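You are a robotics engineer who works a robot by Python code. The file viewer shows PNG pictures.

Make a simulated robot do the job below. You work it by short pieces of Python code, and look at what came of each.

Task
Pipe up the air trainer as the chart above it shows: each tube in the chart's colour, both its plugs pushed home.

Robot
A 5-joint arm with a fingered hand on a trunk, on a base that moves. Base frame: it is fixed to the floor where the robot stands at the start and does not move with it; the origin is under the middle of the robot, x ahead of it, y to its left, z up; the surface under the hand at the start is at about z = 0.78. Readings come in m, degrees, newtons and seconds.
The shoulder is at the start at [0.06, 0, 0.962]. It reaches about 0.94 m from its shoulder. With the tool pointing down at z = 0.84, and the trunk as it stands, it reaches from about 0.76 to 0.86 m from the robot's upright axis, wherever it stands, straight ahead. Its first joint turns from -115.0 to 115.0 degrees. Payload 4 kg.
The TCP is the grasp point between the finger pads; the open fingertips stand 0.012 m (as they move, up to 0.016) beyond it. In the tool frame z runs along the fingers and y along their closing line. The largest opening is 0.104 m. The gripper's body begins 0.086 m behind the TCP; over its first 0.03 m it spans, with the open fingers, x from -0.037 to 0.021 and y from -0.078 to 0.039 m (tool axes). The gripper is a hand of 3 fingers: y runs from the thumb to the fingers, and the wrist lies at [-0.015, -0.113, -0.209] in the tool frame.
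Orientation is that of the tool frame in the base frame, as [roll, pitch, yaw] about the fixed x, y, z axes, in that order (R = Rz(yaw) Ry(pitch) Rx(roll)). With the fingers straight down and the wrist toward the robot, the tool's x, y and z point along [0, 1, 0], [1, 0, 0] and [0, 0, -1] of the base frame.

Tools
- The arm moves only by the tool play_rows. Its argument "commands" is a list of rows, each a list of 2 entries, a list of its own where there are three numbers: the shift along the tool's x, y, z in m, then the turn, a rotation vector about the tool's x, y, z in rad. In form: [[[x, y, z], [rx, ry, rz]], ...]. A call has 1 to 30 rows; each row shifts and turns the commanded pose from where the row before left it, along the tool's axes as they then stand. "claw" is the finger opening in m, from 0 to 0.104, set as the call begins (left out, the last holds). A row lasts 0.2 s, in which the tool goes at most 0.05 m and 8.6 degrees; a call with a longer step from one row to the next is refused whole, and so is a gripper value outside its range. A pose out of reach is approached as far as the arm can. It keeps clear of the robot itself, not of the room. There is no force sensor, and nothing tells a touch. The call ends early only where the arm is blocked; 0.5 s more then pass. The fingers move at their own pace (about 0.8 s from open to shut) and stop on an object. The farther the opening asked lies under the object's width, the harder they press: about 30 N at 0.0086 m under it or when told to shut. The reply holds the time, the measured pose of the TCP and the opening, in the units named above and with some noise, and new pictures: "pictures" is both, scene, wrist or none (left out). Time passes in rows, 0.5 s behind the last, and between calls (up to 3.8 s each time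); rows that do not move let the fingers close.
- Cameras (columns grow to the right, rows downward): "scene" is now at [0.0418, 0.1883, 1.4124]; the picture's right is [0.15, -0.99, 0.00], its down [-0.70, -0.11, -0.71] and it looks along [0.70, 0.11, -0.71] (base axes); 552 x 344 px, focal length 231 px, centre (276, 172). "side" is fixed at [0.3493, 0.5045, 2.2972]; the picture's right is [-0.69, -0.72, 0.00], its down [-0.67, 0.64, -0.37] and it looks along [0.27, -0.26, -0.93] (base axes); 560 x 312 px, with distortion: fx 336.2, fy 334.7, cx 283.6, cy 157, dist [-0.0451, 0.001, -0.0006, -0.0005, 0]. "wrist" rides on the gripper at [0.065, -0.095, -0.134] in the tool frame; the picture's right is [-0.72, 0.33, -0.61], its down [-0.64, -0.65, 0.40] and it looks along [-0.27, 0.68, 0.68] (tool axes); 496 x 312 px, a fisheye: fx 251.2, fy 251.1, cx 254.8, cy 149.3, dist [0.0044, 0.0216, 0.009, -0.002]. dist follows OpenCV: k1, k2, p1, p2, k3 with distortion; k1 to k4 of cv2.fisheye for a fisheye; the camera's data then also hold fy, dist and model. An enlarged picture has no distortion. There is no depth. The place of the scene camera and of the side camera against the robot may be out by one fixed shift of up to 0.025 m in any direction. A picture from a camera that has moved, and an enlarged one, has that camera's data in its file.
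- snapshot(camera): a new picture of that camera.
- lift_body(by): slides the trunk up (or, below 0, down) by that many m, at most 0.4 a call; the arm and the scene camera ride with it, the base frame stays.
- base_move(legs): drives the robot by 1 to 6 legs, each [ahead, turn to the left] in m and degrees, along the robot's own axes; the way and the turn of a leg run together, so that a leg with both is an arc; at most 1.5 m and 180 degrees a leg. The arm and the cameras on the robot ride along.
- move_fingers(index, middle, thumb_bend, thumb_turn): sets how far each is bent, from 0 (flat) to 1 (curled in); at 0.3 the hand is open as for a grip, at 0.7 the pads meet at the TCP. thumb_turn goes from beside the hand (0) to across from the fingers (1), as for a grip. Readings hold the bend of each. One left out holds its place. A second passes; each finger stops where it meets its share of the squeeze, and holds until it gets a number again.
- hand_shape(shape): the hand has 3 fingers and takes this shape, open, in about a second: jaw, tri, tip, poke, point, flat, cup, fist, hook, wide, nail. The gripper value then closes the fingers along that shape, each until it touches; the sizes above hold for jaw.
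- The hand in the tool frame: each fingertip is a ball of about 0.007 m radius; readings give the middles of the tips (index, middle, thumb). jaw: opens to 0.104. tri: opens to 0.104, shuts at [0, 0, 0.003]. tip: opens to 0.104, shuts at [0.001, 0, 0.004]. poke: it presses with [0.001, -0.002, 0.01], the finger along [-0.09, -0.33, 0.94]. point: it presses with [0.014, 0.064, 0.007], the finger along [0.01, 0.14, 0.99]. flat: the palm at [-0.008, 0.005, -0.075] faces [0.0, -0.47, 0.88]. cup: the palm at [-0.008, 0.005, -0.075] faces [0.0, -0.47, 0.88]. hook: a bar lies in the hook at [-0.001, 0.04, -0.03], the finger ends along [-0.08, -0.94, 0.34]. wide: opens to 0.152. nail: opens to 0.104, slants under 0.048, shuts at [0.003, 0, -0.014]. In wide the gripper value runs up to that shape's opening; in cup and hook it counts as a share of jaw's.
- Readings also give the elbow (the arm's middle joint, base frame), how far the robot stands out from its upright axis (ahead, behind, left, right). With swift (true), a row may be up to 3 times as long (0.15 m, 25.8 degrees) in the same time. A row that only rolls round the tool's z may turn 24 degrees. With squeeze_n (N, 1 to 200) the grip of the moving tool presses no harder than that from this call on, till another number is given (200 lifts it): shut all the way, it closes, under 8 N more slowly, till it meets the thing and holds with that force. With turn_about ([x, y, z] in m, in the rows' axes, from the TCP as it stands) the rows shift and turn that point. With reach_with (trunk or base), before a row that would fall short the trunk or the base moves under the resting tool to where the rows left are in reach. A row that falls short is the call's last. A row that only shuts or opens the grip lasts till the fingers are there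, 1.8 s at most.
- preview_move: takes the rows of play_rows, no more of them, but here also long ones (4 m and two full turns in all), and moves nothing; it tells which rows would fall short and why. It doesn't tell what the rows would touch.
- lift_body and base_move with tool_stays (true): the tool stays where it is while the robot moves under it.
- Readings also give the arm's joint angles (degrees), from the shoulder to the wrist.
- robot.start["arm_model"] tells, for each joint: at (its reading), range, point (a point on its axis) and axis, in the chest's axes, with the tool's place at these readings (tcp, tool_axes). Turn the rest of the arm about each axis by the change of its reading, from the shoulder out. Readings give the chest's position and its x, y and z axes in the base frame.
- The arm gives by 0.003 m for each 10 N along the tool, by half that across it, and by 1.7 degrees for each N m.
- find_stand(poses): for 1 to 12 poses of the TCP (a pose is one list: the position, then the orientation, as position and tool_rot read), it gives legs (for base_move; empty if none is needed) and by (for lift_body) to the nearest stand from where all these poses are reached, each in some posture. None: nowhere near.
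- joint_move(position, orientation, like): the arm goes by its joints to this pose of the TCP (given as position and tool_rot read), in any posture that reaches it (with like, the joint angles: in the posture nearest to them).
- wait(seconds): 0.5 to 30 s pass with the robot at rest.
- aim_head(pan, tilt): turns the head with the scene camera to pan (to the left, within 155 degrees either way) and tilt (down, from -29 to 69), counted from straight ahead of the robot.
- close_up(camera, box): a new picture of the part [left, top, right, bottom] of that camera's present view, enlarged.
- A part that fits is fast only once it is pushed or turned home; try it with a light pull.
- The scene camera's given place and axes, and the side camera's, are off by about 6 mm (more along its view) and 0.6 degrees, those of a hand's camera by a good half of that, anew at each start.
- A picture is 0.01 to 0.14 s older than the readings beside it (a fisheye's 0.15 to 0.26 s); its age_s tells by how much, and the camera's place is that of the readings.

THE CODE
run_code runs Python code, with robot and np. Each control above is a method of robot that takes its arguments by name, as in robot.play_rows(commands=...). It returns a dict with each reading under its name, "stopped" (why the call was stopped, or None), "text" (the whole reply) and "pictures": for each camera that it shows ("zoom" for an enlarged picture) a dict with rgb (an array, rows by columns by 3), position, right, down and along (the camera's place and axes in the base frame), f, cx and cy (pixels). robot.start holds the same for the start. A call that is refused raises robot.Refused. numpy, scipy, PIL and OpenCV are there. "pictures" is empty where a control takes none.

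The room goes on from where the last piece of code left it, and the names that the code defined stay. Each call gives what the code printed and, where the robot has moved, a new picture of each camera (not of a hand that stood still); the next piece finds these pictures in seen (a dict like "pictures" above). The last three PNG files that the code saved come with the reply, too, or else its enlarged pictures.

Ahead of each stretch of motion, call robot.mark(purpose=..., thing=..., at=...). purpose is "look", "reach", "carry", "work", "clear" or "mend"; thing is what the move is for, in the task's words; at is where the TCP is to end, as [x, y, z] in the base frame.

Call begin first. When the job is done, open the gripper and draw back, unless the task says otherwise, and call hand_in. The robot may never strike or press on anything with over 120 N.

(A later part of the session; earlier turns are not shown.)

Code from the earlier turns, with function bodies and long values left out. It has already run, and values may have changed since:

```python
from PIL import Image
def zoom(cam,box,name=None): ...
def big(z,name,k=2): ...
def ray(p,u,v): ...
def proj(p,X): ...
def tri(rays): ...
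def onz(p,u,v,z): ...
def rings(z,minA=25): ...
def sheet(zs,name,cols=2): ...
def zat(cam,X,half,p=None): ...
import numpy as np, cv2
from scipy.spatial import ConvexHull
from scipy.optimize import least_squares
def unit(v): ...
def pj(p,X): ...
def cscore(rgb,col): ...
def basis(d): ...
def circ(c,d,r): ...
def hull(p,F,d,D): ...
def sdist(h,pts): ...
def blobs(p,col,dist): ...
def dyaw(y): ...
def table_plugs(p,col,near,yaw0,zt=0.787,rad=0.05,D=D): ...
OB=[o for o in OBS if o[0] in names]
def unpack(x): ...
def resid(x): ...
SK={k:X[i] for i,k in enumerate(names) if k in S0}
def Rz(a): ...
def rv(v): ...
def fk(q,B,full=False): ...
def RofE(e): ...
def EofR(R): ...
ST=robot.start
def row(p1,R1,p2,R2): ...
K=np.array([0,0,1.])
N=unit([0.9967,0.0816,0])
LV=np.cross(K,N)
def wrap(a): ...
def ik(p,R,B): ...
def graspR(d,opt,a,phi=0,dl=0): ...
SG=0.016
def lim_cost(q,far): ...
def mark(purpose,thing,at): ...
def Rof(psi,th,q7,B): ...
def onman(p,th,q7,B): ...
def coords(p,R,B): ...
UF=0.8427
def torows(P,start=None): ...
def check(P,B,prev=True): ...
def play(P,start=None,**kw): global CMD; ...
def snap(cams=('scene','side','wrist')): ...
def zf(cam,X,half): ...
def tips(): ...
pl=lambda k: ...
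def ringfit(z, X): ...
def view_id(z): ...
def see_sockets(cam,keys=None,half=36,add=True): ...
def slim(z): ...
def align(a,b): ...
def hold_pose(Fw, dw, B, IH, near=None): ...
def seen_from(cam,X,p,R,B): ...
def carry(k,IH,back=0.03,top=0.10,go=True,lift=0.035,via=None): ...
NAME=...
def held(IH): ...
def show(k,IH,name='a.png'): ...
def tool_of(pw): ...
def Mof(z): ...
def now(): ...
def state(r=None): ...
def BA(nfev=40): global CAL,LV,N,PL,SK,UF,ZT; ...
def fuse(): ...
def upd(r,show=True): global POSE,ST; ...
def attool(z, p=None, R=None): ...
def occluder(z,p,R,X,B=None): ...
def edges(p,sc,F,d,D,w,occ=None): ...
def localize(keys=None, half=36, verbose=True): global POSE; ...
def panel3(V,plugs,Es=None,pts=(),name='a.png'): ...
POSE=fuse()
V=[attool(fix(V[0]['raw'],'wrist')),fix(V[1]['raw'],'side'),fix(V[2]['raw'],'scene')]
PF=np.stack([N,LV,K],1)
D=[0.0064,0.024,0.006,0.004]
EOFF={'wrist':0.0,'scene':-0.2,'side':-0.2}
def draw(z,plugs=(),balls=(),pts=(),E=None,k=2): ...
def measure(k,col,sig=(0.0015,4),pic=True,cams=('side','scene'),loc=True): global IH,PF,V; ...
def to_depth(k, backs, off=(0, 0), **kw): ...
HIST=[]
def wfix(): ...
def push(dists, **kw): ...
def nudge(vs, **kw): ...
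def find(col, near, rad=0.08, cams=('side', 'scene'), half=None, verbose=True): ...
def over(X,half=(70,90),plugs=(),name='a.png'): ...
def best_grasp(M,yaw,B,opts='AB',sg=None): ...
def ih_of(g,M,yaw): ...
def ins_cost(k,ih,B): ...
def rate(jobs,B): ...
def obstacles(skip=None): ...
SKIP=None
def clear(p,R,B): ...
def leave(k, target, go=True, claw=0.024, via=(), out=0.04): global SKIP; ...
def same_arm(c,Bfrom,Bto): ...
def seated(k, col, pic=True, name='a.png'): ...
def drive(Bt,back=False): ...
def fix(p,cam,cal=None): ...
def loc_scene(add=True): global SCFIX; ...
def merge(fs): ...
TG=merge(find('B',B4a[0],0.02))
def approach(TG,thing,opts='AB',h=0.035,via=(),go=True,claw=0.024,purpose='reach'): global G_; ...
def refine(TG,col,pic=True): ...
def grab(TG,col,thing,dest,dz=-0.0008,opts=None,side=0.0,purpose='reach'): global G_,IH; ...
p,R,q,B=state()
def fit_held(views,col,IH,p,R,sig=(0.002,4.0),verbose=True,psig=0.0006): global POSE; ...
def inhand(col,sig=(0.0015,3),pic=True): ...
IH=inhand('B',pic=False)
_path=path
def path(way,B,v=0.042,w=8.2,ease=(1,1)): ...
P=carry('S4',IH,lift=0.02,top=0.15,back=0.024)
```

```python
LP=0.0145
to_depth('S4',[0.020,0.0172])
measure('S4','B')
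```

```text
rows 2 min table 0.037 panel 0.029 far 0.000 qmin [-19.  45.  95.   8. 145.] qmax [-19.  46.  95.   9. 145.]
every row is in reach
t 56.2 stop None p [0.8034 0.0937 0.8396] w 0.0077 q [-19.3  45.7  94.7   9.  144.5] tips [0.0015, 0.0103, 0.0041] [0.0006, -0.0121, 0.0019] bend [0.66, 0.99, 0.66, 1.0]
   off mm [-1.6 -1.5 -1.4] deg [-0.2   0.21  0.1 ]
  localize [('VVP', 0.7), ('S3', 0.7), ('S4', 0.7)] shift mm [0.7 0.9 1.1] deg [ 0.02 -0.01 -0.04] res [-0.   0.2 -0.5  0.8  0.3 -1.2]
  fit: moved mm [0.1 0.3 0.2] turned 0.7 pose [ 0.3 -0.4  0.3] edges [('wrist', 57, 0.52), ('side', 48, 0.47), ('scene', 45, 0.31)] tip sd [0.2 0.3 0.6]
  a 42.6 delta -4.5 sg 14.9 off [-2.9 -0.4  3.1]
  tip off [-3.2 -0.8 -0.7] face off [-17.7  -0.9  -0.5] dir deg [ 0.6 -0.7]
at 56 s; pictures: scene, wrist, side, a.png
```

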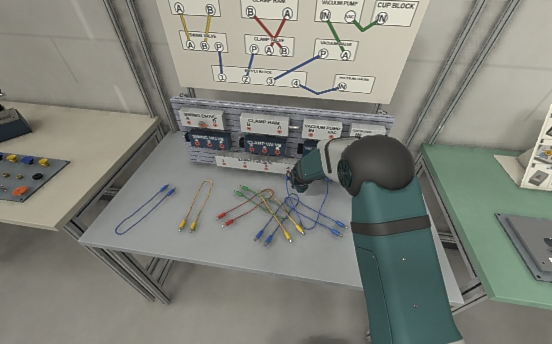

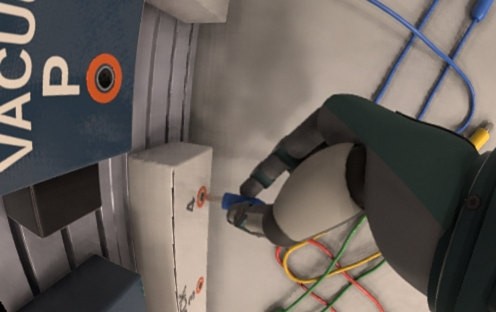

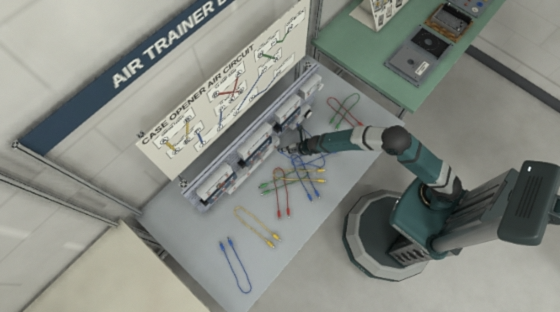

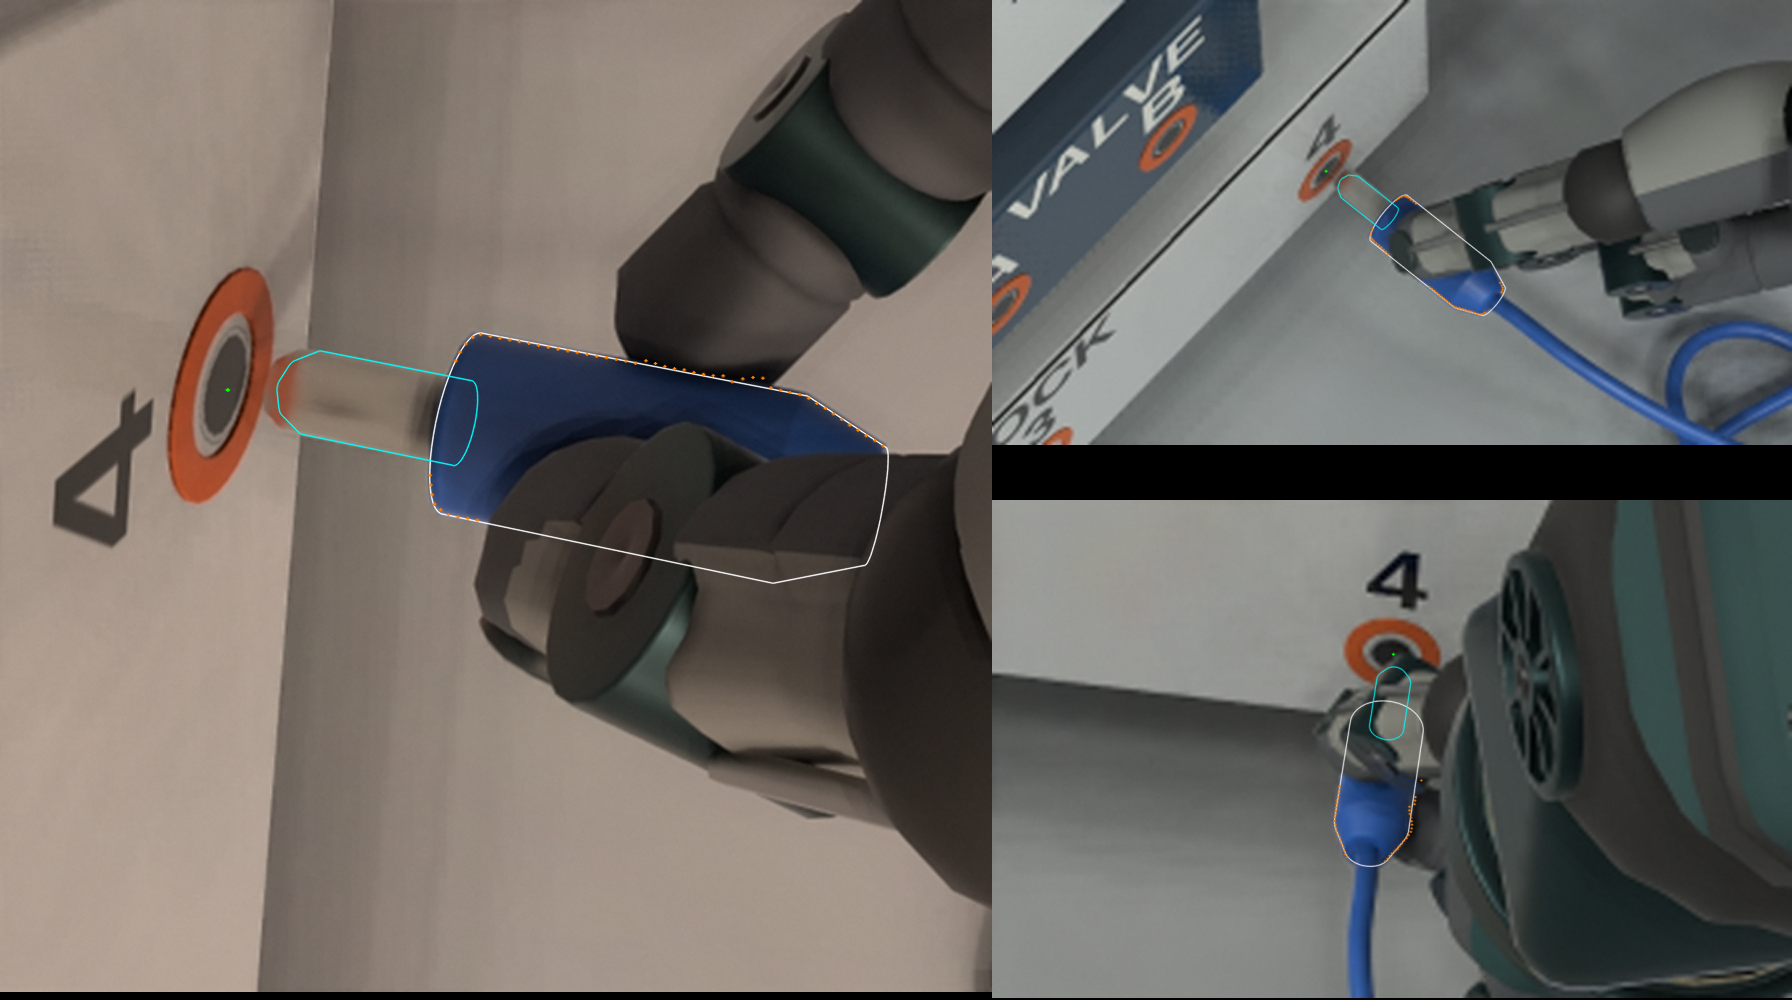

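```python
def face(k): F,d=held(IH); return (F-SK[k])@np.stack([N,LV,K],1)*1000
def insert(k,col,over=7.0,sq=14):
    global SKIP
    mark('work','plug into socket '+NAME[k],hold_pose(SK[k],N,state()[3],IH)[0])
    f0=face(k)[0]; bs=[b for b in(0.0158,0.0135,0.011,0.008) if b<-f0*1e-3-0.0005]
    to_depth(k,bs); measure(k,col,pic=True,sig=(0.002,4)); f=face(k); wfix()
    if f[0]<-12.0 or np.hypot(f[1],f[2])>2.5: print('NOT ENTERED',f); return False
    n=5; tot=-f[0]+over
    nudge([[0,0,0]]+[[tot/n,0,0]]*n,squeeze_n=sq,claw=0.0); measure(k,col,sig=(0.003,4)); wfix(); sheet(HIST[-2:],'b.png')
    return True
insert('S4','B')
```

```text
rows 4 min table 0.037 panel 0.021 far 0.000 qmin [-19.  46.  93.   8. 145.] qmax [-19.  47.  95.   9. 145.]
every row is in reach
t 57.4 stop None p [0.8131 0.0948 0.8401] w 0.001 q [-19.1  46.7  92.8   9.3 145. ] tips [0.0012, 0.0045, 0.0037] [0.0009, -0.0092, 0.0033] bend [0.7, 0.96, 0.68, 1.0]
   off mm [-0.8 -1.2 -1.1] deg [-0.11  0.18  0.05]
  localize [('VVP', 0.7), ('S3', 0.7), ('S4', 0.7)] shift mm [0.6 0.5 0.8] deg [-0.05  0.03 -0.03] res [-0.1  0.2 -0.6  0.5  0.6 -0.9]
  fit: moved mm [-0.1 -0.9 -0. ] turned 0.1 pose [0. 0. 0.] edges [('wrist', 0, 0), ('side', 0, 0), ('scene', 0, 0)] tip sd [2.1 2.8 2.4]
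  a 42.6 delta -4.6 sg 14.5 off [-2.6  0.1  2.9]
  tip off [ 6.2 -0.1  0.3] face off [-8.3 -0.1  0.4] dir deg [ 0.1 -0.1]
t 59.1 stop None p [0.8283 0.0977 0.8406] w 0.0 q [-18.8  48.5  89.   11.3 144.7] tips [0.0023, 0.0048, 0.0043] [-0.0017, -0.0065, 0.0028] bend [0.69, 0.97, 0.7, 1.0]
   off mm [-0.6  1.  -0.2] deg [ 0.22 -0.01 -0.07]
  localize [('VVP', 0.7), ('S3', 0.7), ('S4', 2.0)] shift mm [ 1.1 -0.   0.6] deg [-0.03  0.04  0.01] res [-0.1  0.1 -0.2  0.1  0.8 -0.7]
  fit: moved mm [0.1 1.3 0.1] turned 0.0 pose [0. 0. 0.] edges [('wrist', 0, 0), ('side', 0, 0), ('scene', 0, 0)] tip sd [3.1 3.4 2.7]
  a 42.6 delta -4.6 sg 15.1 off [-2.3 -0.1  2.5]
  tip off [22.   0.2 -0.4] face off [ 7.5  0.2 -0.4] dir deg [-0.  -0.2]
at 59 s; pictures: scene, wrist, side, a.png, b.png
```

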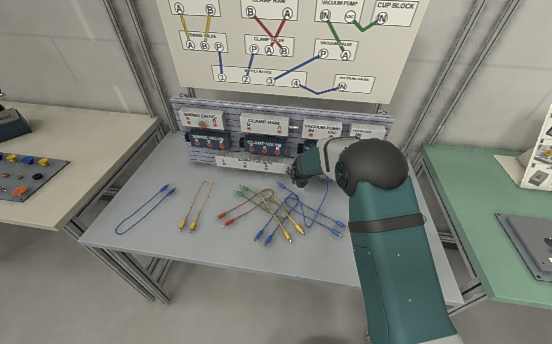

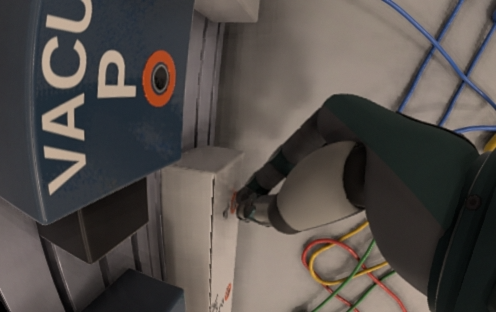

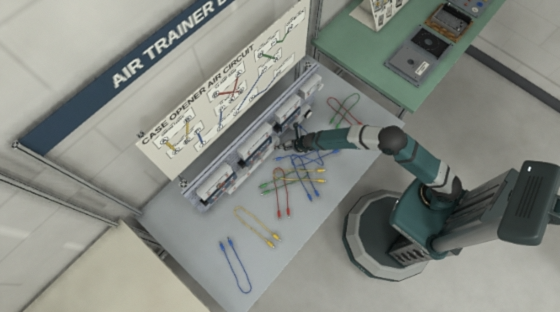

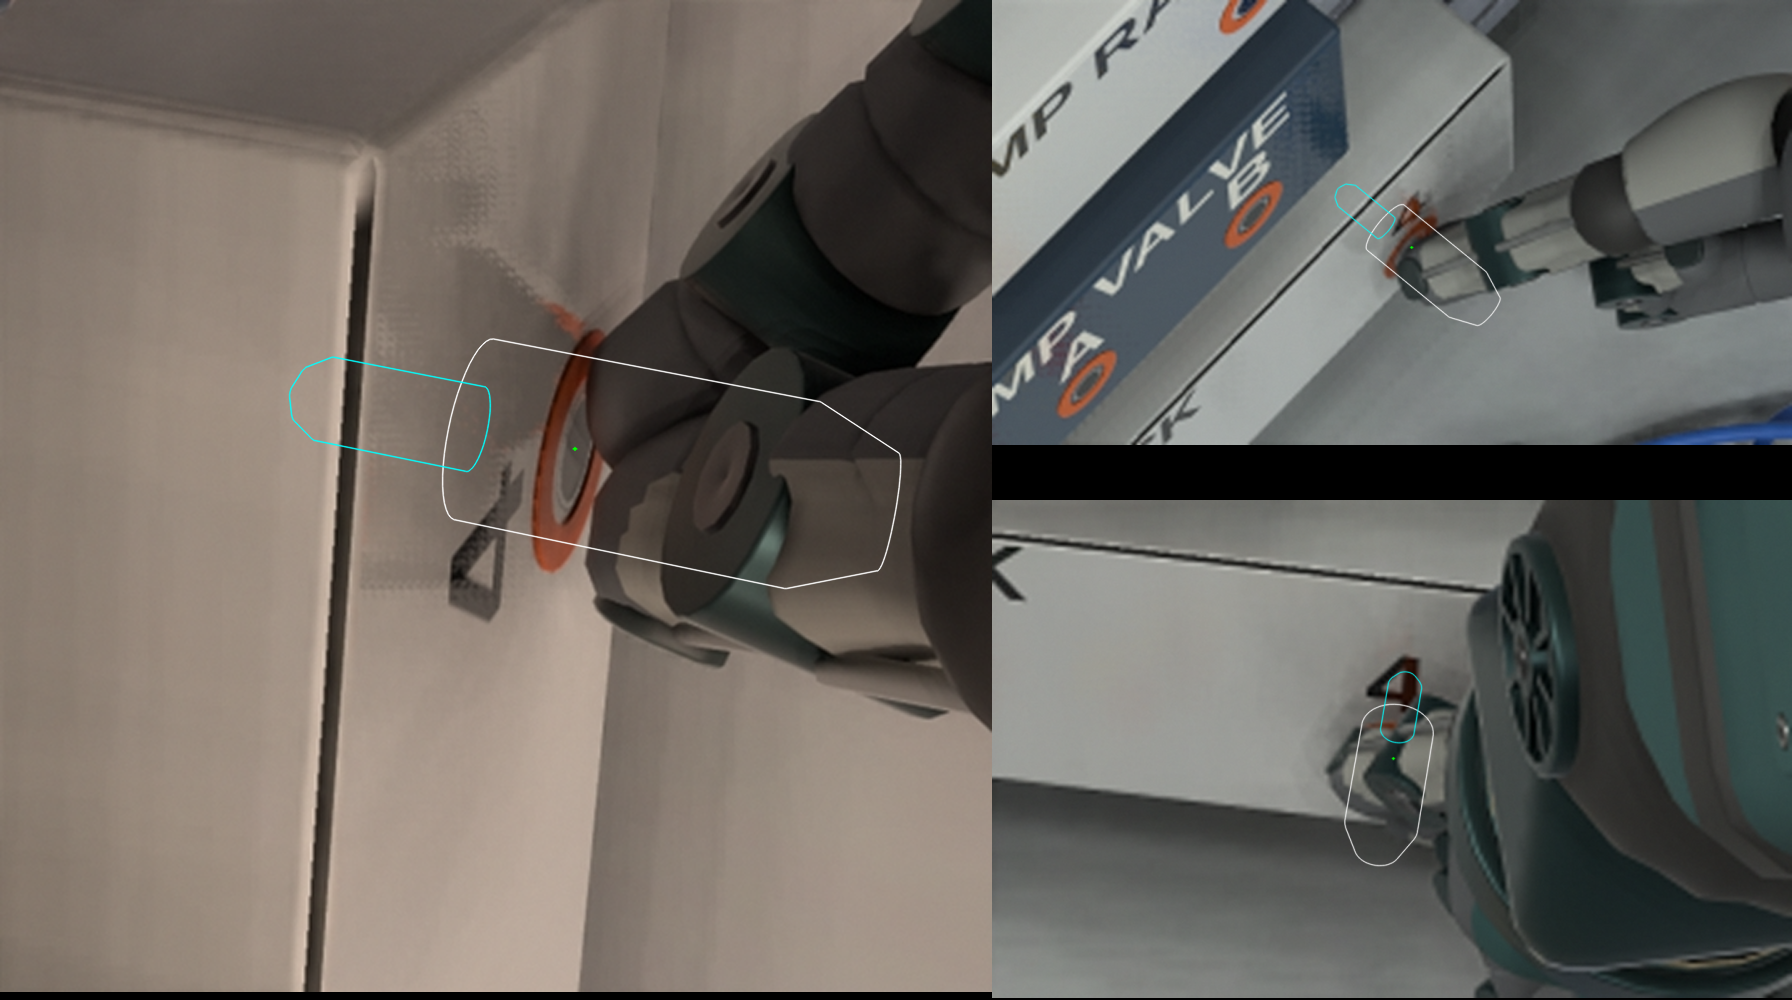

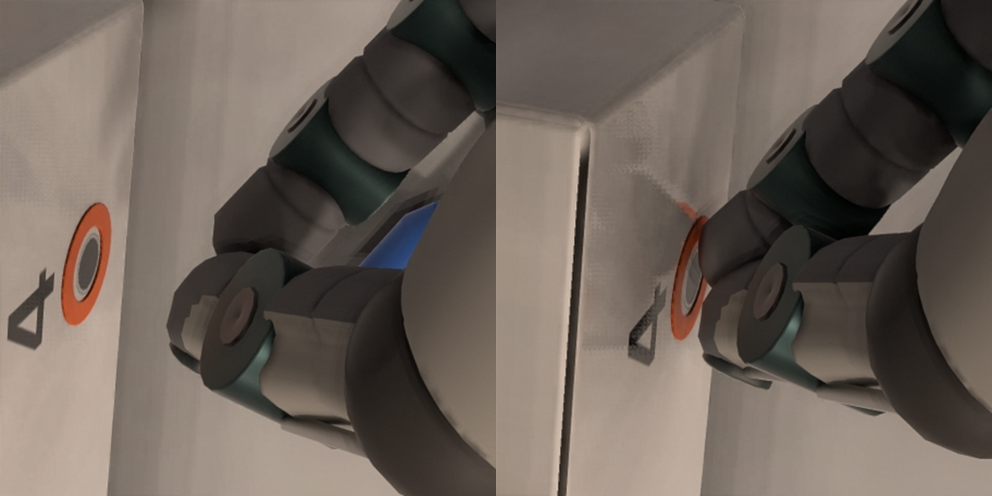

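```python
snap(); fs=find('B',np.array([0.72,0.13,0.787]),0.1)
sheet([draw(zf('side',np.array([0.7,0.08,0.787]),55),plugs=[(f[0]+dyaw(f[1])*.015,dyaw(f[1])) for f in fs]),draw(zf('scene',np.array([0.7,0.08,0.787]),60))],'a.png',1)
```

```text
found B side [0.7413 0.0411 0.7878] yaw 29.4 good edges 16
  found B side [0.8003 0.1172 0.7878] yaw 62.0 good edges 101
  found B side [0.7284 0.0902 0.7878] yaw 150.4 good edges 34
  found B scene [0.8001 0.1174 0.7878] yaw 62.1 good edges 112
at 59 s; pictures: a.png
```

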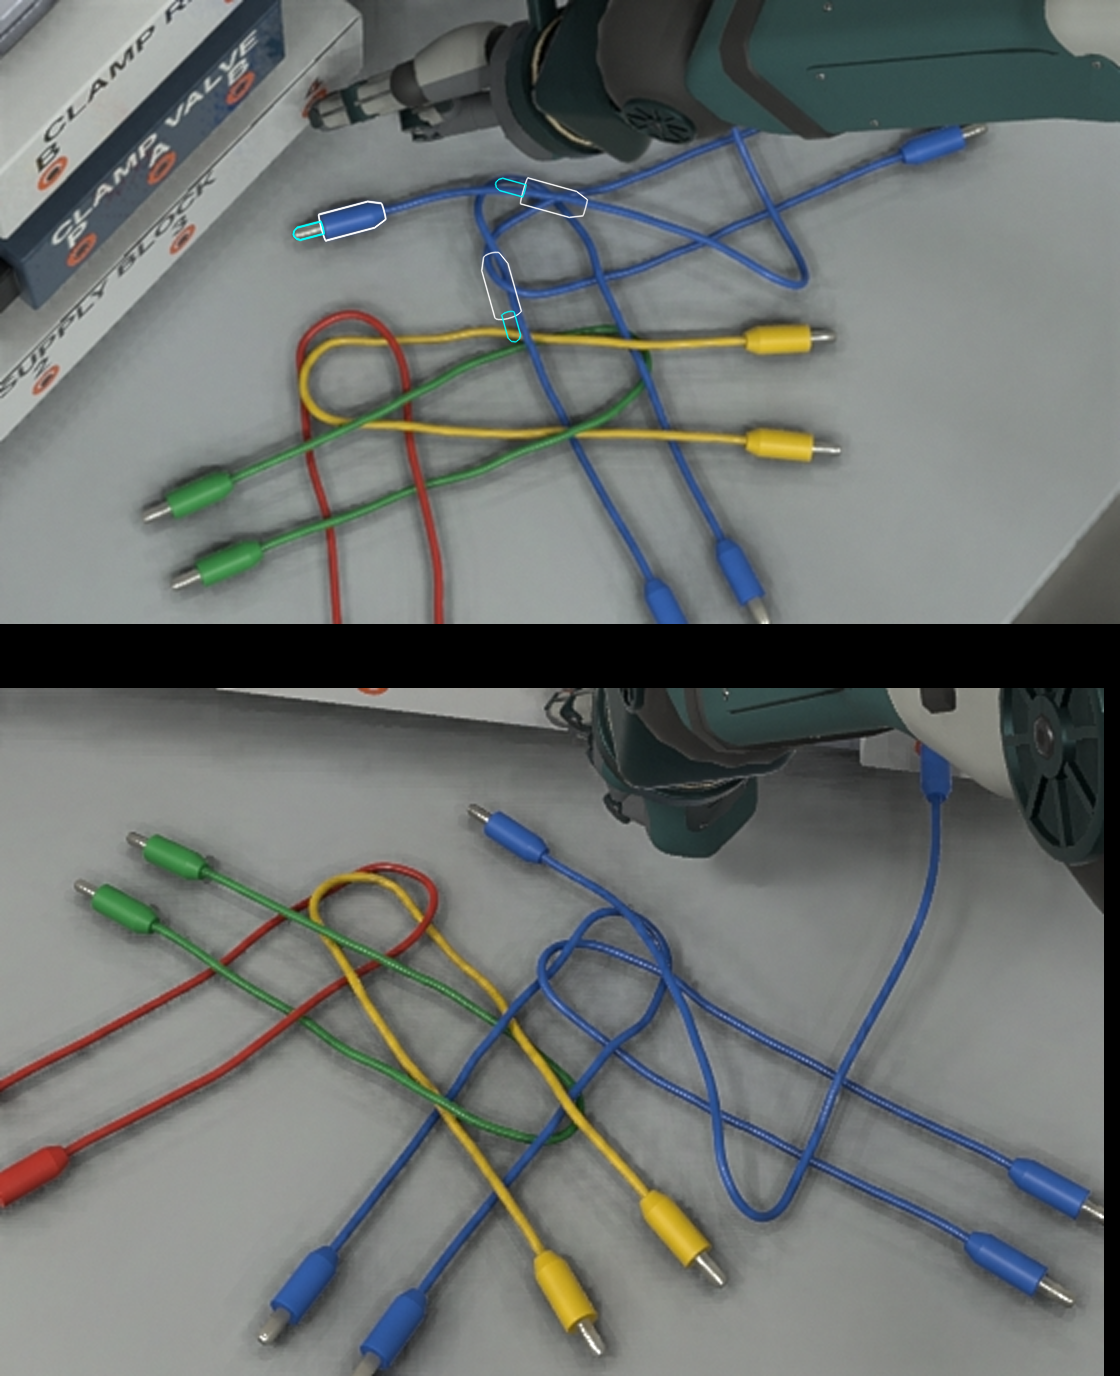

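```python
TG=merge(fs); print(TG)
p,R,q,B=state(); c0=coords(p,R,B)
g=best_grasp(*TG,B); cg=coords(g[3],g[4],B)
v1=c0+np.r_[-N*0.028,0,0]; v1[3:]=c0[3:]*.9+cg[3:]*.1
P=approach(TG,'blue plug that fell',h=0.022,via=[v1],go=False)
for p_,R_ in P: print(p_,np.degrees(clear(p_,R_,B)[2]).round(0),np.round(clear(p_,R_,B)[:2],3))
```

```text
(array([0.8002, 0.1173, 0.7878]), np.float64(1.082753531090092))
  grasp B 13.2 [42.6  0.8  9. ] [-18.  54.  98. -26.  58.] [0.007 0.008]
rows 13 min table 0.029 panel 0.008 far 0.000 qmin [-19.  45.  93. -24.  58.] qmax [-17.  51. 100.   8. 141.]
every row is in reach
[0.8159 0.0965 0.8413] [-19.  47.  93.   8. 141.] [0.037 0.02 ]
[0.8014 0.0953 0.8413] [-19.  45.  97.   4. 134.] [0.037 0.034]
[0.8009 0.0954 0.8408] [-19.  45.  98.   1. 126.] [0.037 0.031]
[0.8006 0.0956 0.8398] [-18.  45.  99.  -2. 119.] [0.038 0.028]
[0.8003 0.0961 0.8381] [-18.  46. 100.  -5. 111.] [0.038 0.025]
[0.8001 0.0969 0.8359] [-18.  46. 100.  -8. 103.] [0.038 0.022]
[0.8    0.0981 0.8332] [-18.  47. 100. -11.  95.] [0.039 0.019]
[0.7998 0.0999 0.83  ] [-17.  47. 100. -13.  88.] [0.04  0.017]
[0.7998 0.1022 0.8263] [-18.  48. 100. -16.  80.] [0.039 0.014]
[0.7997 0.1052 0.8222] [-18.  49. 100. -19.  73.] [0.038 0.011]
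[0.7997 0.1089 0.8177] [-18.  50. 100. -21.  65.] [0.036 0.009]
[0.7997 0.1121 0.8142] [-18.  50. 100. -23.  60.] [0.032 0.008]
[0.7997 0.1139 0.8124] [-18.  51. 100. -24.  58.] [0.029 0.008]
at 59 s; pictures: scene, wrist, side
```

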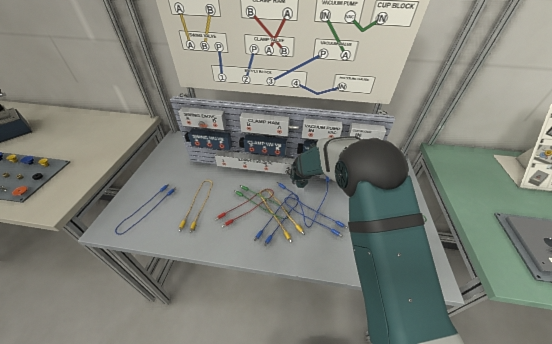

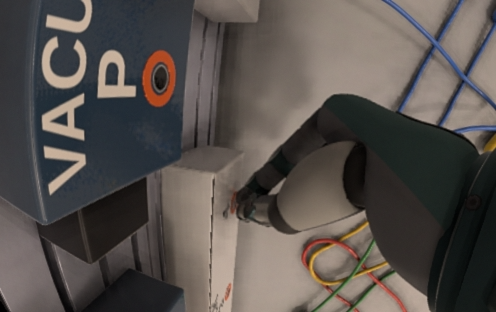

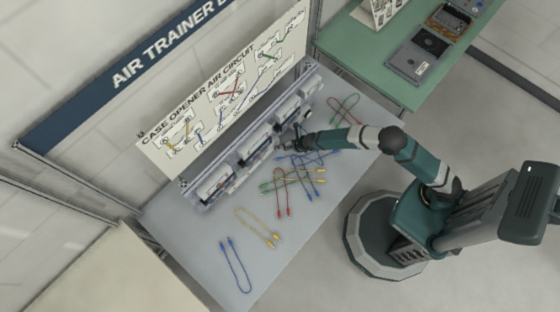

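```python
def pinch(TG,col,thing,dz=-0.004,side=0.0,purpose='reach',sq=9,slide=0.0):
    global IH,G_
    p,R,q,B=state(); M,y=TG; d=dyaw(y); G_=best_grasp(M+K*dz+np.cross(K,d)*side,y,B,G_[1]); cg=coords(G_[3],G_[4],B)
    way=[cg+[0,0,0.014,0,0]] if not slide else [cg+np.r_[-d*slide+K*0.016,0,0],cg+np.r_[-d*slide*.8+K*0.007,0,0],cg+np.r_[-d*0.003+K*0.006,0,0]]
    P=path([coords(p,R,B)]+way+[cg],B,v=0.016)
    if not check(P,B): return
    mark(purpose,thing,G_[3]); play(P)
    upd(robot.play_rows(commands=[[[0,0,0],[0,0,0]]]*3,claw=0.0,squeeze_n=sq,pictures='none'))
    p,R,q,B=state(); tp=np.array(ST['fingertips']); ih=(R.T@(M+d*.015-p),R.T@d); mid=(tp[0]+tp[2])/2
    c=ih[0]+ih[1]*((mid-ih[0])@ih[1]); IH=(ih[0]+np.array([0,mid[1]-c[1],0]),ih[1]); wfix()
    print('  tips z',tips()[[0,2],2],'plug z',M[2])
    IH=inhand(col)
approach(TG,'blue plug that fell',h=0.022,via=[v1],purpose='mend')
TG2=refine(TG,'B'); Image.open('a.png').save('b.png')
pinch(TG2,'B','blue plug that fell',purpose='mend')
```

```text
grasp B 13.2 [42.6  0.8  9. ] [-18.  54.  98. -26.  58.] [0.007 0.008]
rows 13 min table 0.029 panel 0.008 far 0.000 qmin [-19.  45.  93. -24.  58.] qmax [-17.  51. 100.   8. 141.]
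every row is in reach
t 62.2 stop None p [0.7997 0.1153 0.8109] w 0.0227 q [-18.6  51.1  99.3 -23.9  57.3] tips [0.001, 0.0176, 0.0048] [-0.0003, -0.0202, 0.0028] bend [0.61, 0.93, 0.62, 1.0]
   off mm [ 0.   1.4 -1.5] deg [-0.04 -0.15  0.26]
  refine mm [-1.   0.2 -0.4] deg 0.4 edges 46 res 0.39
rows 4 min table 0.002 panel 0.008 far 0.000 qmin [-18.  52.  98. -26.  57.] qmax [-18.  54.  99. -24.  57.]
every row is in reach
t 63.5 stop None p [0.7984 0.1124 0.7903] w 0.0246 q [-18.4  53.9  98.7 -26.4  57.4] tips [0.001, 0.0176, 0.0048] [0.0009, -0.0195, 0.0029] bend [0.61, 0.93, 0.61, 1.0]
   off mm [-0.3 -1.7  4.4] deg [ 0.21 -0.51 -0.02]
t 64.6 stop None p [0.7986 0.111  0.7913] w 0.0061 q [-18.3  53.9  98.7 -26.6  57.3] tips [0.001, 0.0107, 0.0049] [0.0019, -0.0117, 0.0029] bend [0.66, 0.94, 0.67, 1.0]
  tips z [0.7883 0.7905] plug z 0.7873539215682
  fit: moved mm [-1.4 -0.1 -0.3] turned 1.8 pose [1.2 0.2 1.3] edges [('wrist', 65, 0.26), ('side', 72, 0.45), ('scene', 23, 0.16)] tip sd [0.5 0.2 0.9]
  a 44.3 delta 9.8 sg 16.5 off [-2.   0.1  2. ]
at 65 s; pictures: scene, wrist, side, b.png, a.png
```

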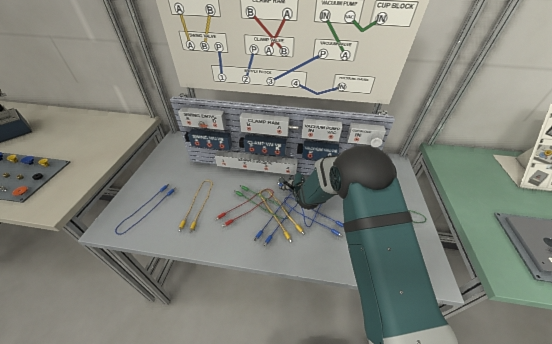

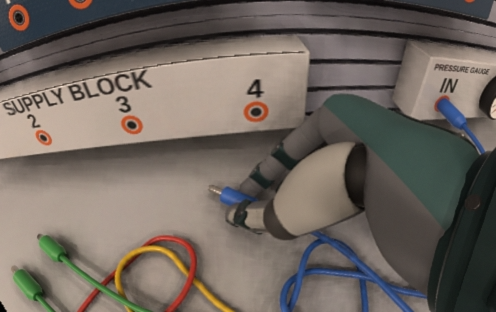

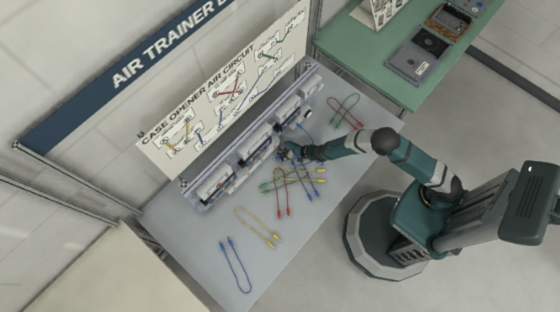

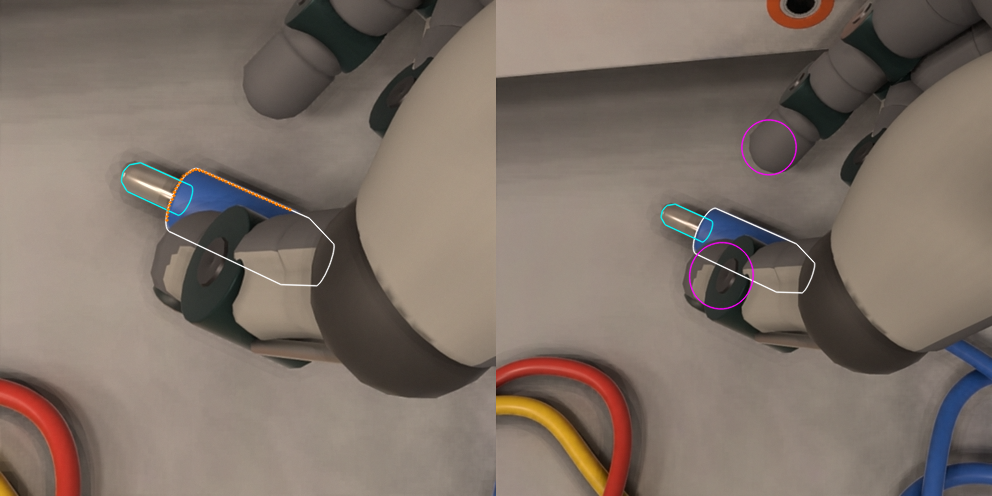

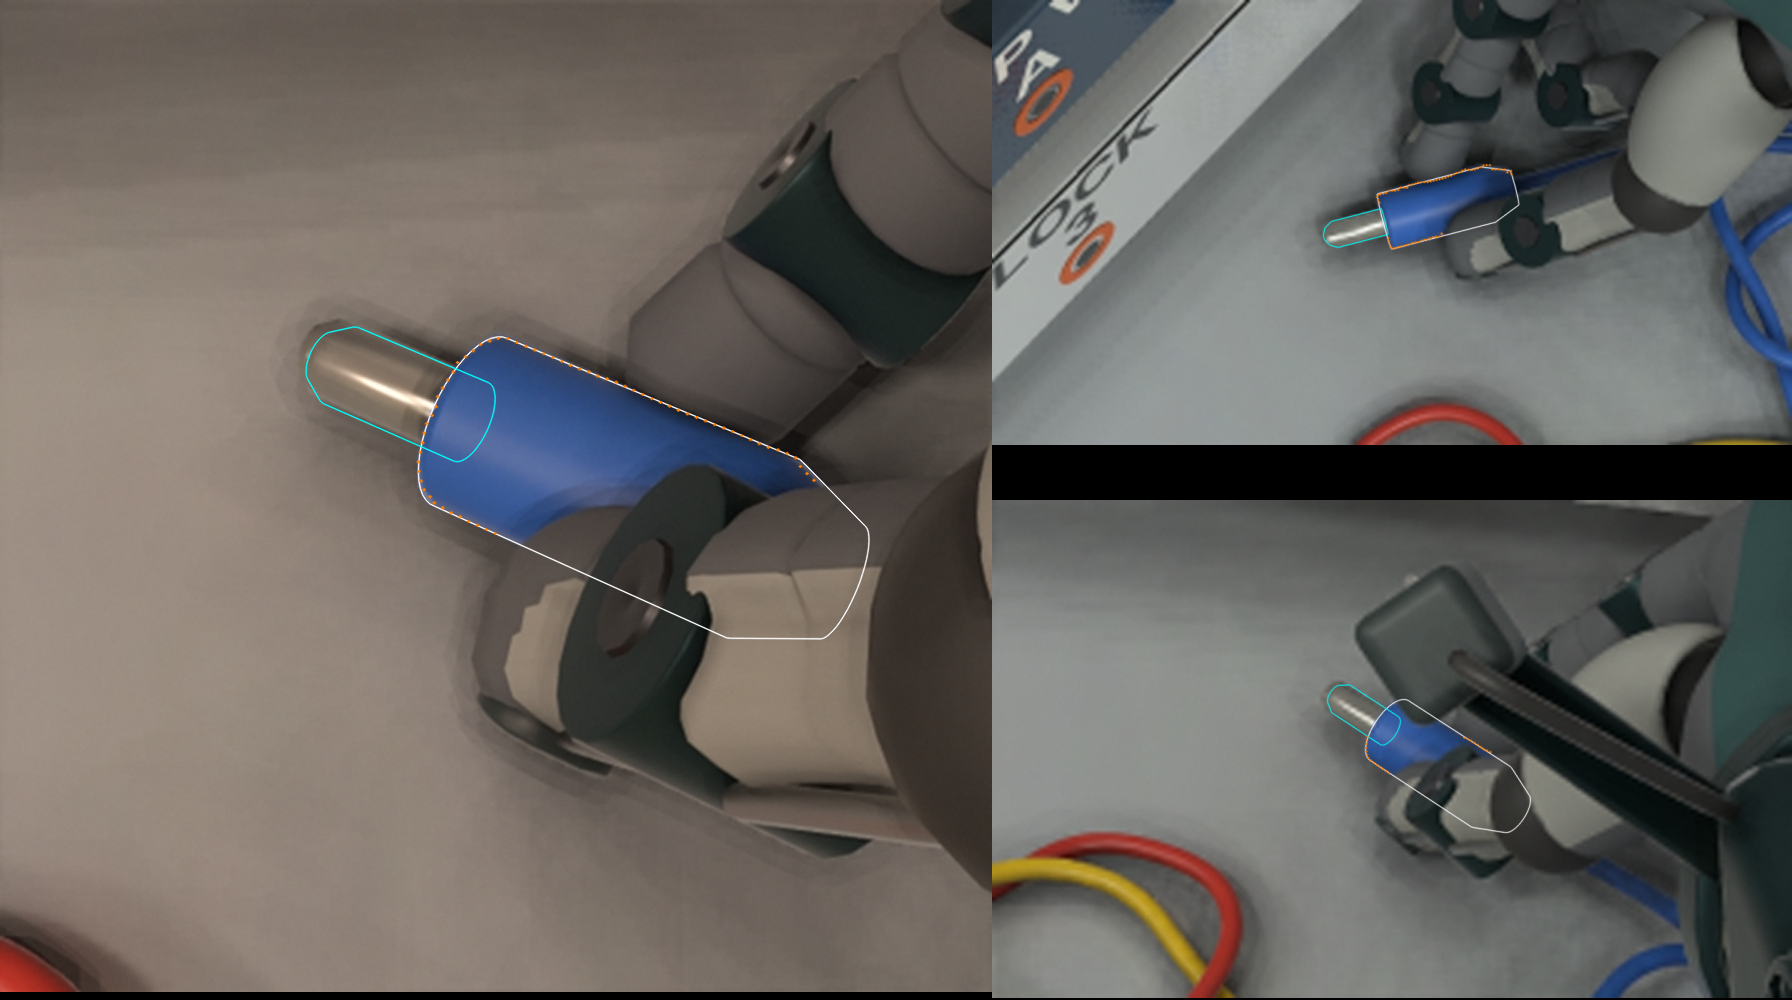

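```python
p,R,q,B=state(); c0=coords(p,R,B); print(held(IH))
c3=coords(*hold_pose(SK['S4']-N*0.021,N,B,IH),B); c2=coords(*hold_pose(SK['S4']-N*0.034,N,B,IH),B)
c1=c0+np.r_[K*0.022-N*0.004,0,0]; mid=(c1+c2)/2; mid[:3]+=-N*0.008+K*0.008
P=path([c0,c0+np.r_[K*0.009,0,0],c1,mid,c2,c3],B,v=0.02)
print([round(UF-(p_+R_@(IH[0]+IH[1]*LP))@N,3) for p_,R_ in P])
if check(P,B):
    mark('carry','plug to socket '+NAME['S4'],hold_pose(SK['S4'],N,B,IH)[0]); play(P)
    measure('S4','B',sig=(0.002,6))
```

```text
(array([0.8084, 0.1292, 0.7875]), array([ 0.4806,  0.8766, -0.0245]))
[np.float64(0.02), np.float64(0.026), np.float64(0.029), np.float64(0.03), np.float64(0.03), np.float64(0.029), np.float64(0.028), np.float64(0.026), np.float64(0.025), np.float64(0.024), np.float64(0.022), np.float64(0.021), np.float64(0.013), np.float64(0.007)]
rows 14 min table 0.017 panel 0.008 far 0.000 qmin [-20.  45.  99. -26.  57.] qmax [-18.  52. 107. -13. 138.]
every row is in reach
t 67.8 stop None p [0.7984 0.0974 0.8337] w 0.0049 q [-19.4  46.8 102.7 -12.9 137.8] tips [0.001, 0.0107, 0.0049] [0.0009, -0.0114, 0.0028] bend [0.65, 0.99, 0.68, 1.0]
   off mm [-0.2  1.6 -6.9] deg [-0.    0.42  0.05]
  localize [('CVB', 0.7), ('VVP', 0.7), ('S3', 0.7), ('S4', 0.7)] shift mm [-0.7  0.3  0.8] deg [ 0.02  0.16 -0.03] res [-0.7 -0.2 -0.1  0.4 -0.1  0.4  1.  -0.5]
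  fit: moved mm [-1.3 -0.2  0.1] turned 3.9 pose [ 0.9 -0.3  0.5] edges [('wrist', 66, 0.51), ('side', 41, 0.89), ('scene', 23, 0.46)] tip sd [0.5 0.2 0.5]
  a 46.3 delta 6.4 sg 16.1 off [-2.4 -0.2  2.4]
  tip off [-7.3  4.2 -5.4] face off [-21.7   3.4  -5.7] dir deg [3.4 1.3]
at 68 s; pictures: scene, wrist, side, a.png
```

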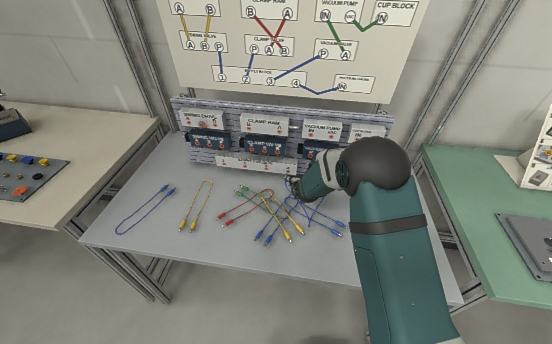

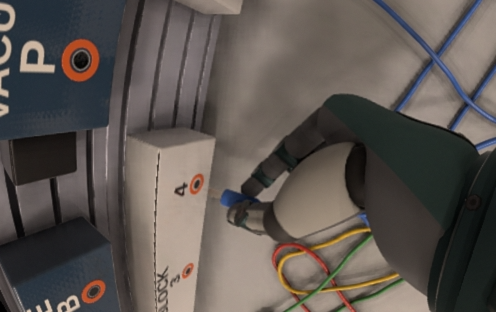

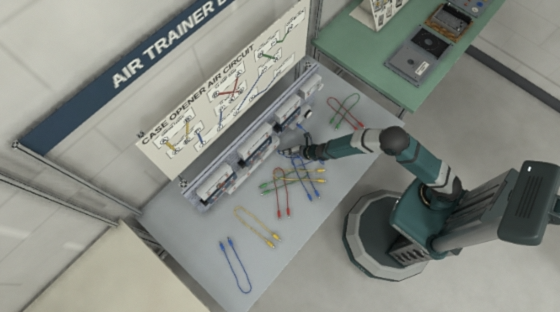

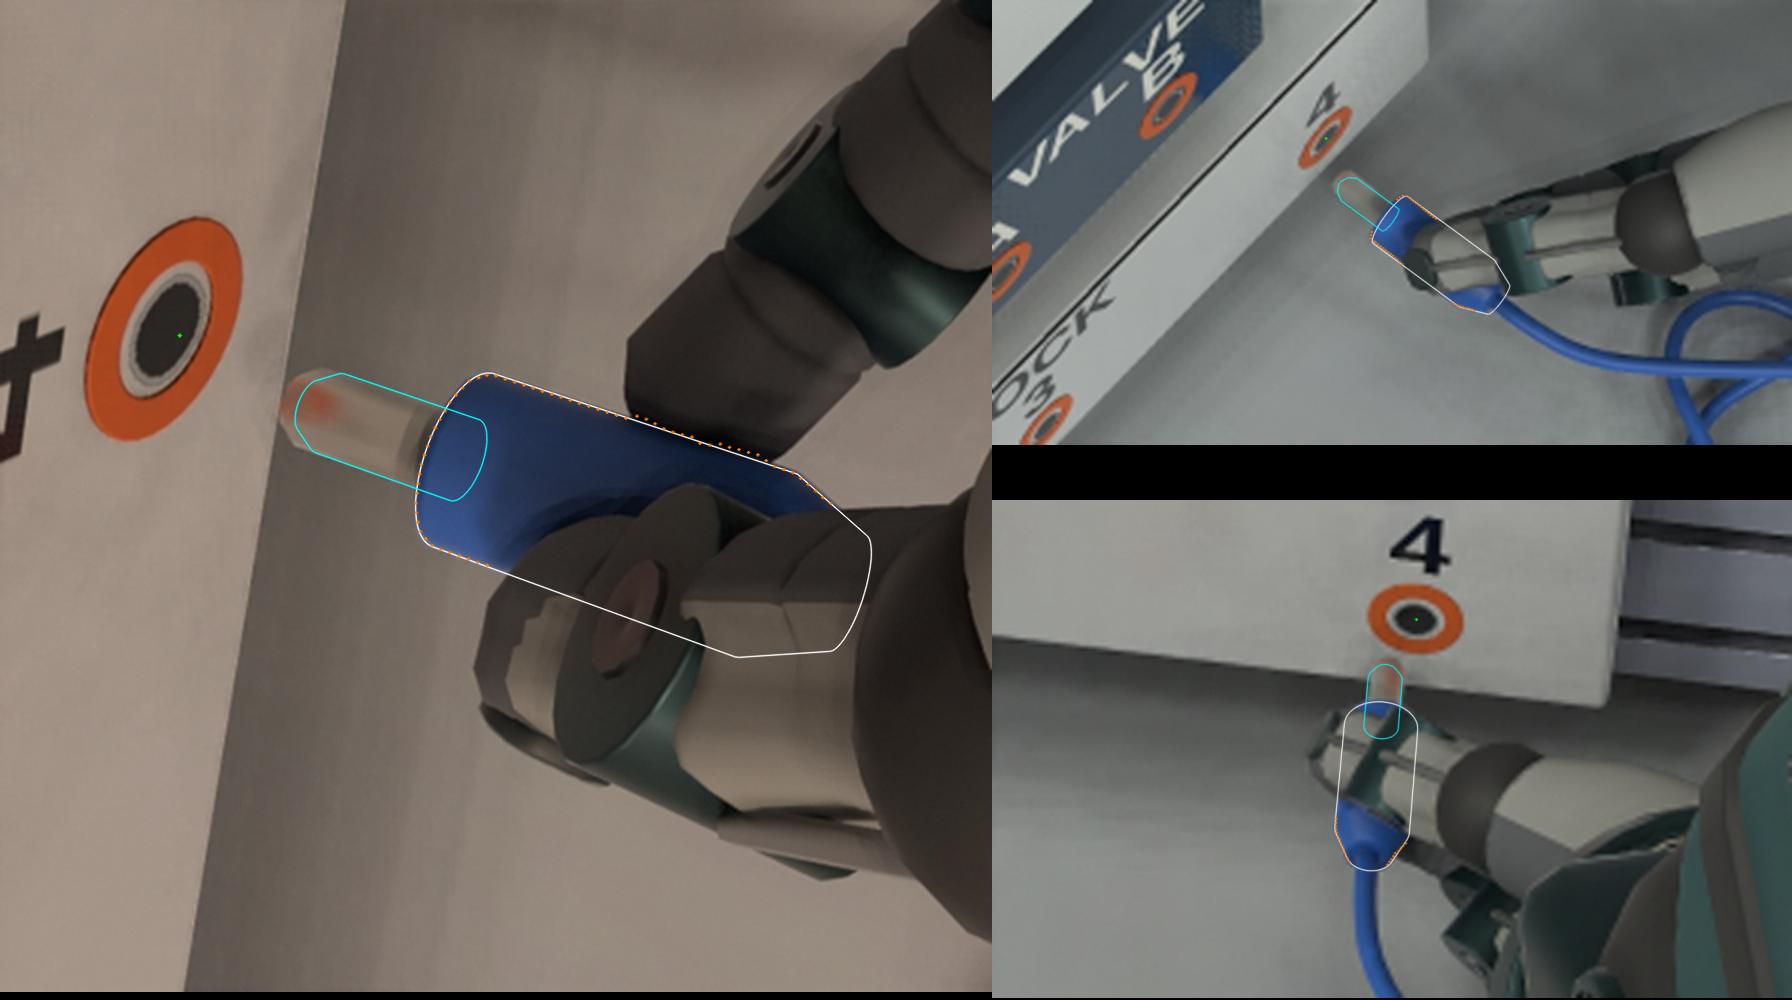

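```python
LP=0.015
def draw(z,plugs=(),balls=(),pts=(),E=None,k=2):
    im=cv2.resize(z['rgb'],None,fx=k,fy=k,interpolation=cv2.INTER_CUBIC)
    I=lambda a:np.round((np.array(a)*k-.5)*8).astype(np.int32)
    for F,d in plugs:
        cv2.polylines(im,[I(hull(z,F,d,D))],True,(255,255,255),1,cv2.LINE_AA,3)
        h=pj(z,np.vstack([circ(F,d,.003),circ(F+d*0.012,d,.003),circ(F+d*0.0135,d,.0026),circ(F+d*0.0146,d,.0015),circ(F+d*0.015,d,.0002)])); cv2.polylines(im,[I(h[ConvexHull(h).vertices])],True,(0,255,255),1,cv2.LINE_AA,3)
    for c,r in balls:
        cv2.polylines(im,[I(pj(z,circ(c,unit(c-z['position']),r)))],True,(255,0,255),1,cv2.LINE_AA,3)
    for c in pts: cv2.circle(im,tuple(I(pj(z,c)[0])),12,(0,255,0),-1,cv2.LINE_AA,3)
    if E is not None:
        for e in E: cv2.circle(im,tuple(I(e)),8,(255,128,0),-1,cv2.LINE_AA,3)
    return {'rgb':im}
def dedupe():
    global OB
    s={}
    for o in OB: s[o[0],o[1],view_id(o[2])]=o
    OB=list(s.values())
snap(); _=see_sockets('side',['SVA','SVB','SVP','CVP','CVA','CVB','VVP','VVA','S3','S4','S2','CRA','CRB','VPI','VPV'],half=24,add=False)
OB=[o for o in OB if not(o[1]=='side' and o[0] in _ and _[o[0]][1][2]>50)]
for k,(z,r) in _.items():
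    if r[2]>50: OB.append((k,'side',slim(z),r[0],0.8))
dedupe(); BA(); loc_scene(False)
def measure(k,col,sig=(0.0015,4),pic=True,loc=True):
    global IH,V,PF,POSE,HELD
    snap(); POSE=fuse()
    if loc: localize()
    p,R,q,B=state(); F,d=held(IH); PF=np.stack([N,LV,K],1)
    V=[attool(zf('wrist',F-d*.002,45)),zf('side',F,14),zf('scene',F-d*.005,16)]
    ih,Es=fit_held(V,col,IH,p,R,sig=sig,psig=0.0004); HELD=len(Es[0])>15
    if HELD: IH=ih
    else: print('  PLUG NOT SEEN IN THE HAND')
    F,d=held(IH)
    print('  tip off',(((F+d*LP-SK[k])@PF)*1000).round(1),'face off',(((F-SK[k])@PF)*1000).round(1),'dir deg',np.degrees(d@PF)[1:].round(1))
    if pic: panel3(V,[(F,d)],Es,[SK[k]])
measure('S4','B',pic=False)
to_depth('S4',[0.020,0.0175])
measure('S4','B')
```

```text
side SVA dpx [ 0.5 -0.1] r 9.05 n 72 res 0.09
   side SVB dpx [ 0.4 -0.5] r 9.06 n 72 res 0.10
   side SVP dpx [ 0.3 -0.2] r 9.05 n 72 res 0.08
   side CVP dpx [-0.1 -0.6] r 9.01 n 72 res 0.12
   side CVA dpx [ 0.1 -0.7] r 9.04 n 72 res 0.10
   side CVB dpx [ 0.2 -0.9] r 9.10 n 72 res 0.09
   side VVP dpx [ 0.2 -1.2] r 9.11 n 72 res 0.11
   side VVA dpx [ 0.3 -1.2] r 9.11 n 72 res 0.11
   side S3 dpx [-0.4 -0.6] r 8.48 n 53 res 0.15
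   side S4 dpx [-0.4 -0.5] r 8.46 n 51 res 0.17
   side S2 dpx [-0.4 -0.5] r 8.52 n 66 res 0.14
   side CRA dpx [ 0.3 -0.4] r 8.51 n 72 res 0.09
   side CRB dpx [0.8 0.1] r 8.54 n 72 res 0.09
   side VPI dpx [ 0.6 -0.8] r 8.56 n 72 res 0.09
   side VPV dpx [ 0.8 -0.3] r 8.55 n 72 res 0.11
BA rms 0.45 max 3.2 ZT 0.7820 yaw 4.68 UF 0.8448
{'scene': array([ 6.1,  9.3, -8.1, -0.2, -0.3,  5.8, 12.7,  5.8, -7.6]), 'side': array([-6.1,  0.8, -1. , -1.5, -0.1,  2.8, 10.2,  3.9, -5.8]), 'wrist': array([ 0.5,  2.3, -0.3, -0.7, -1.5,  1. ,  0. , -0. ,  0. ])}
views [[-0.3  0.2  0.3  0.1  0.4 -0. ]
 [ 0.3 -1.  -0.5 -0.5 -0.8  0.3]
 [ 0.6  0.4 -0.3 -0.1 -0.7 -0.2]
 [-0.5  0.2  0.8  0.6 -0.1  0.6]
 [-0.6 -0.3  0.2  0.1  0.8  0.3]
 [-0.   0.   0.  -0.  -0.2 -0.8]
 [ 0.   0.   0.1 -0.4  0.8 -0.1]
 [ 0.7  0.3 -0.4 -0.4 -0.2  0.2]]
tips [array([-0.2, -3.7]), array([8.4, 3.7]), array([0.1, 0.8]), array([ 1. , -0.1])]
  scene fix [ 0.1  0.  -0.1  0.   0.   0.1] 17 rms 0.21
  localize [('CVB', 0.7), ('VVP', 0.7), ('S3', 0.7), ('S4', 0.7)] shift mm [-0.8 -0.8  1.1] deg [0.02 0.05 0.  ] res [-0.1 -0.1 -0.1 -0.1  0.   0.   0.2  0.2]
  fit: moved mm [ 0.1 -0.1  0.3] turned 1.1 pose [ 0.5 -0.1  0.3] edges [('wrist', 66, 0.58), ('side', 44, 0.9), ('scene', 24, 0.74)] tip sd [0.4 0.2 0.5]
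  a 47.1 delta 6.9 sg 16.3 off [-2.5 -0.3  2.4]
  tip off [-7.2  4.5 -5.8] face off [-22.2   3.5  -6. ] dir deg [4.  0.5]
rows 2 min table 0.026 panel 0.034 far 0.000 qmin [-19.  46. 103. -14. 143.] qmax [-19.  46. 104. -13. 143.]
every row is in reach
t 68.7 stop None p [0.8025 0.095  0.8403] w 0.0049 q [-19.4  46.4 102.8 -13.2 143.2] tips [0.001, 0.0107, 0.0049] [0.0009, -0.0114, 0.0028] bend [0.65, 0.99, 0.68, 1.0]
   off mm [-0.1  0.4 -0.7] deg [ 0.01 -0.04  0.01]
  localize [('CVB', 0.7), ('VVP', 0.7), ('S3', 0.7), ('S4', 0.7)] shift mm [ 0.6 -0.8  1.4] deg [-0.04 -0.02 -0.  ] res [ 0.1  0.1 -0.1 -0.  -0.2 -0.1  0.1  0. ]
  fit: moved mm [-0.2  0.2  0.2] turned 1.6 pose [-0.1 -0.  -0. ] edges [('wrist', 65, 0.47), ('side', 50, 0.41), ('scene', 29, 0.33)] tip sd [0.2 0.2 0.5]
  a 45.9 delta 6.0 sg 16.3 off [-2.7 -0.1  2.7]
  tip off [-2.  -0.6  1.3] face off [-17.   -0.5   0.9] dir deg [-0.7  1.5]
at 69 s; pictures: scene, wrist, side, a.png
```

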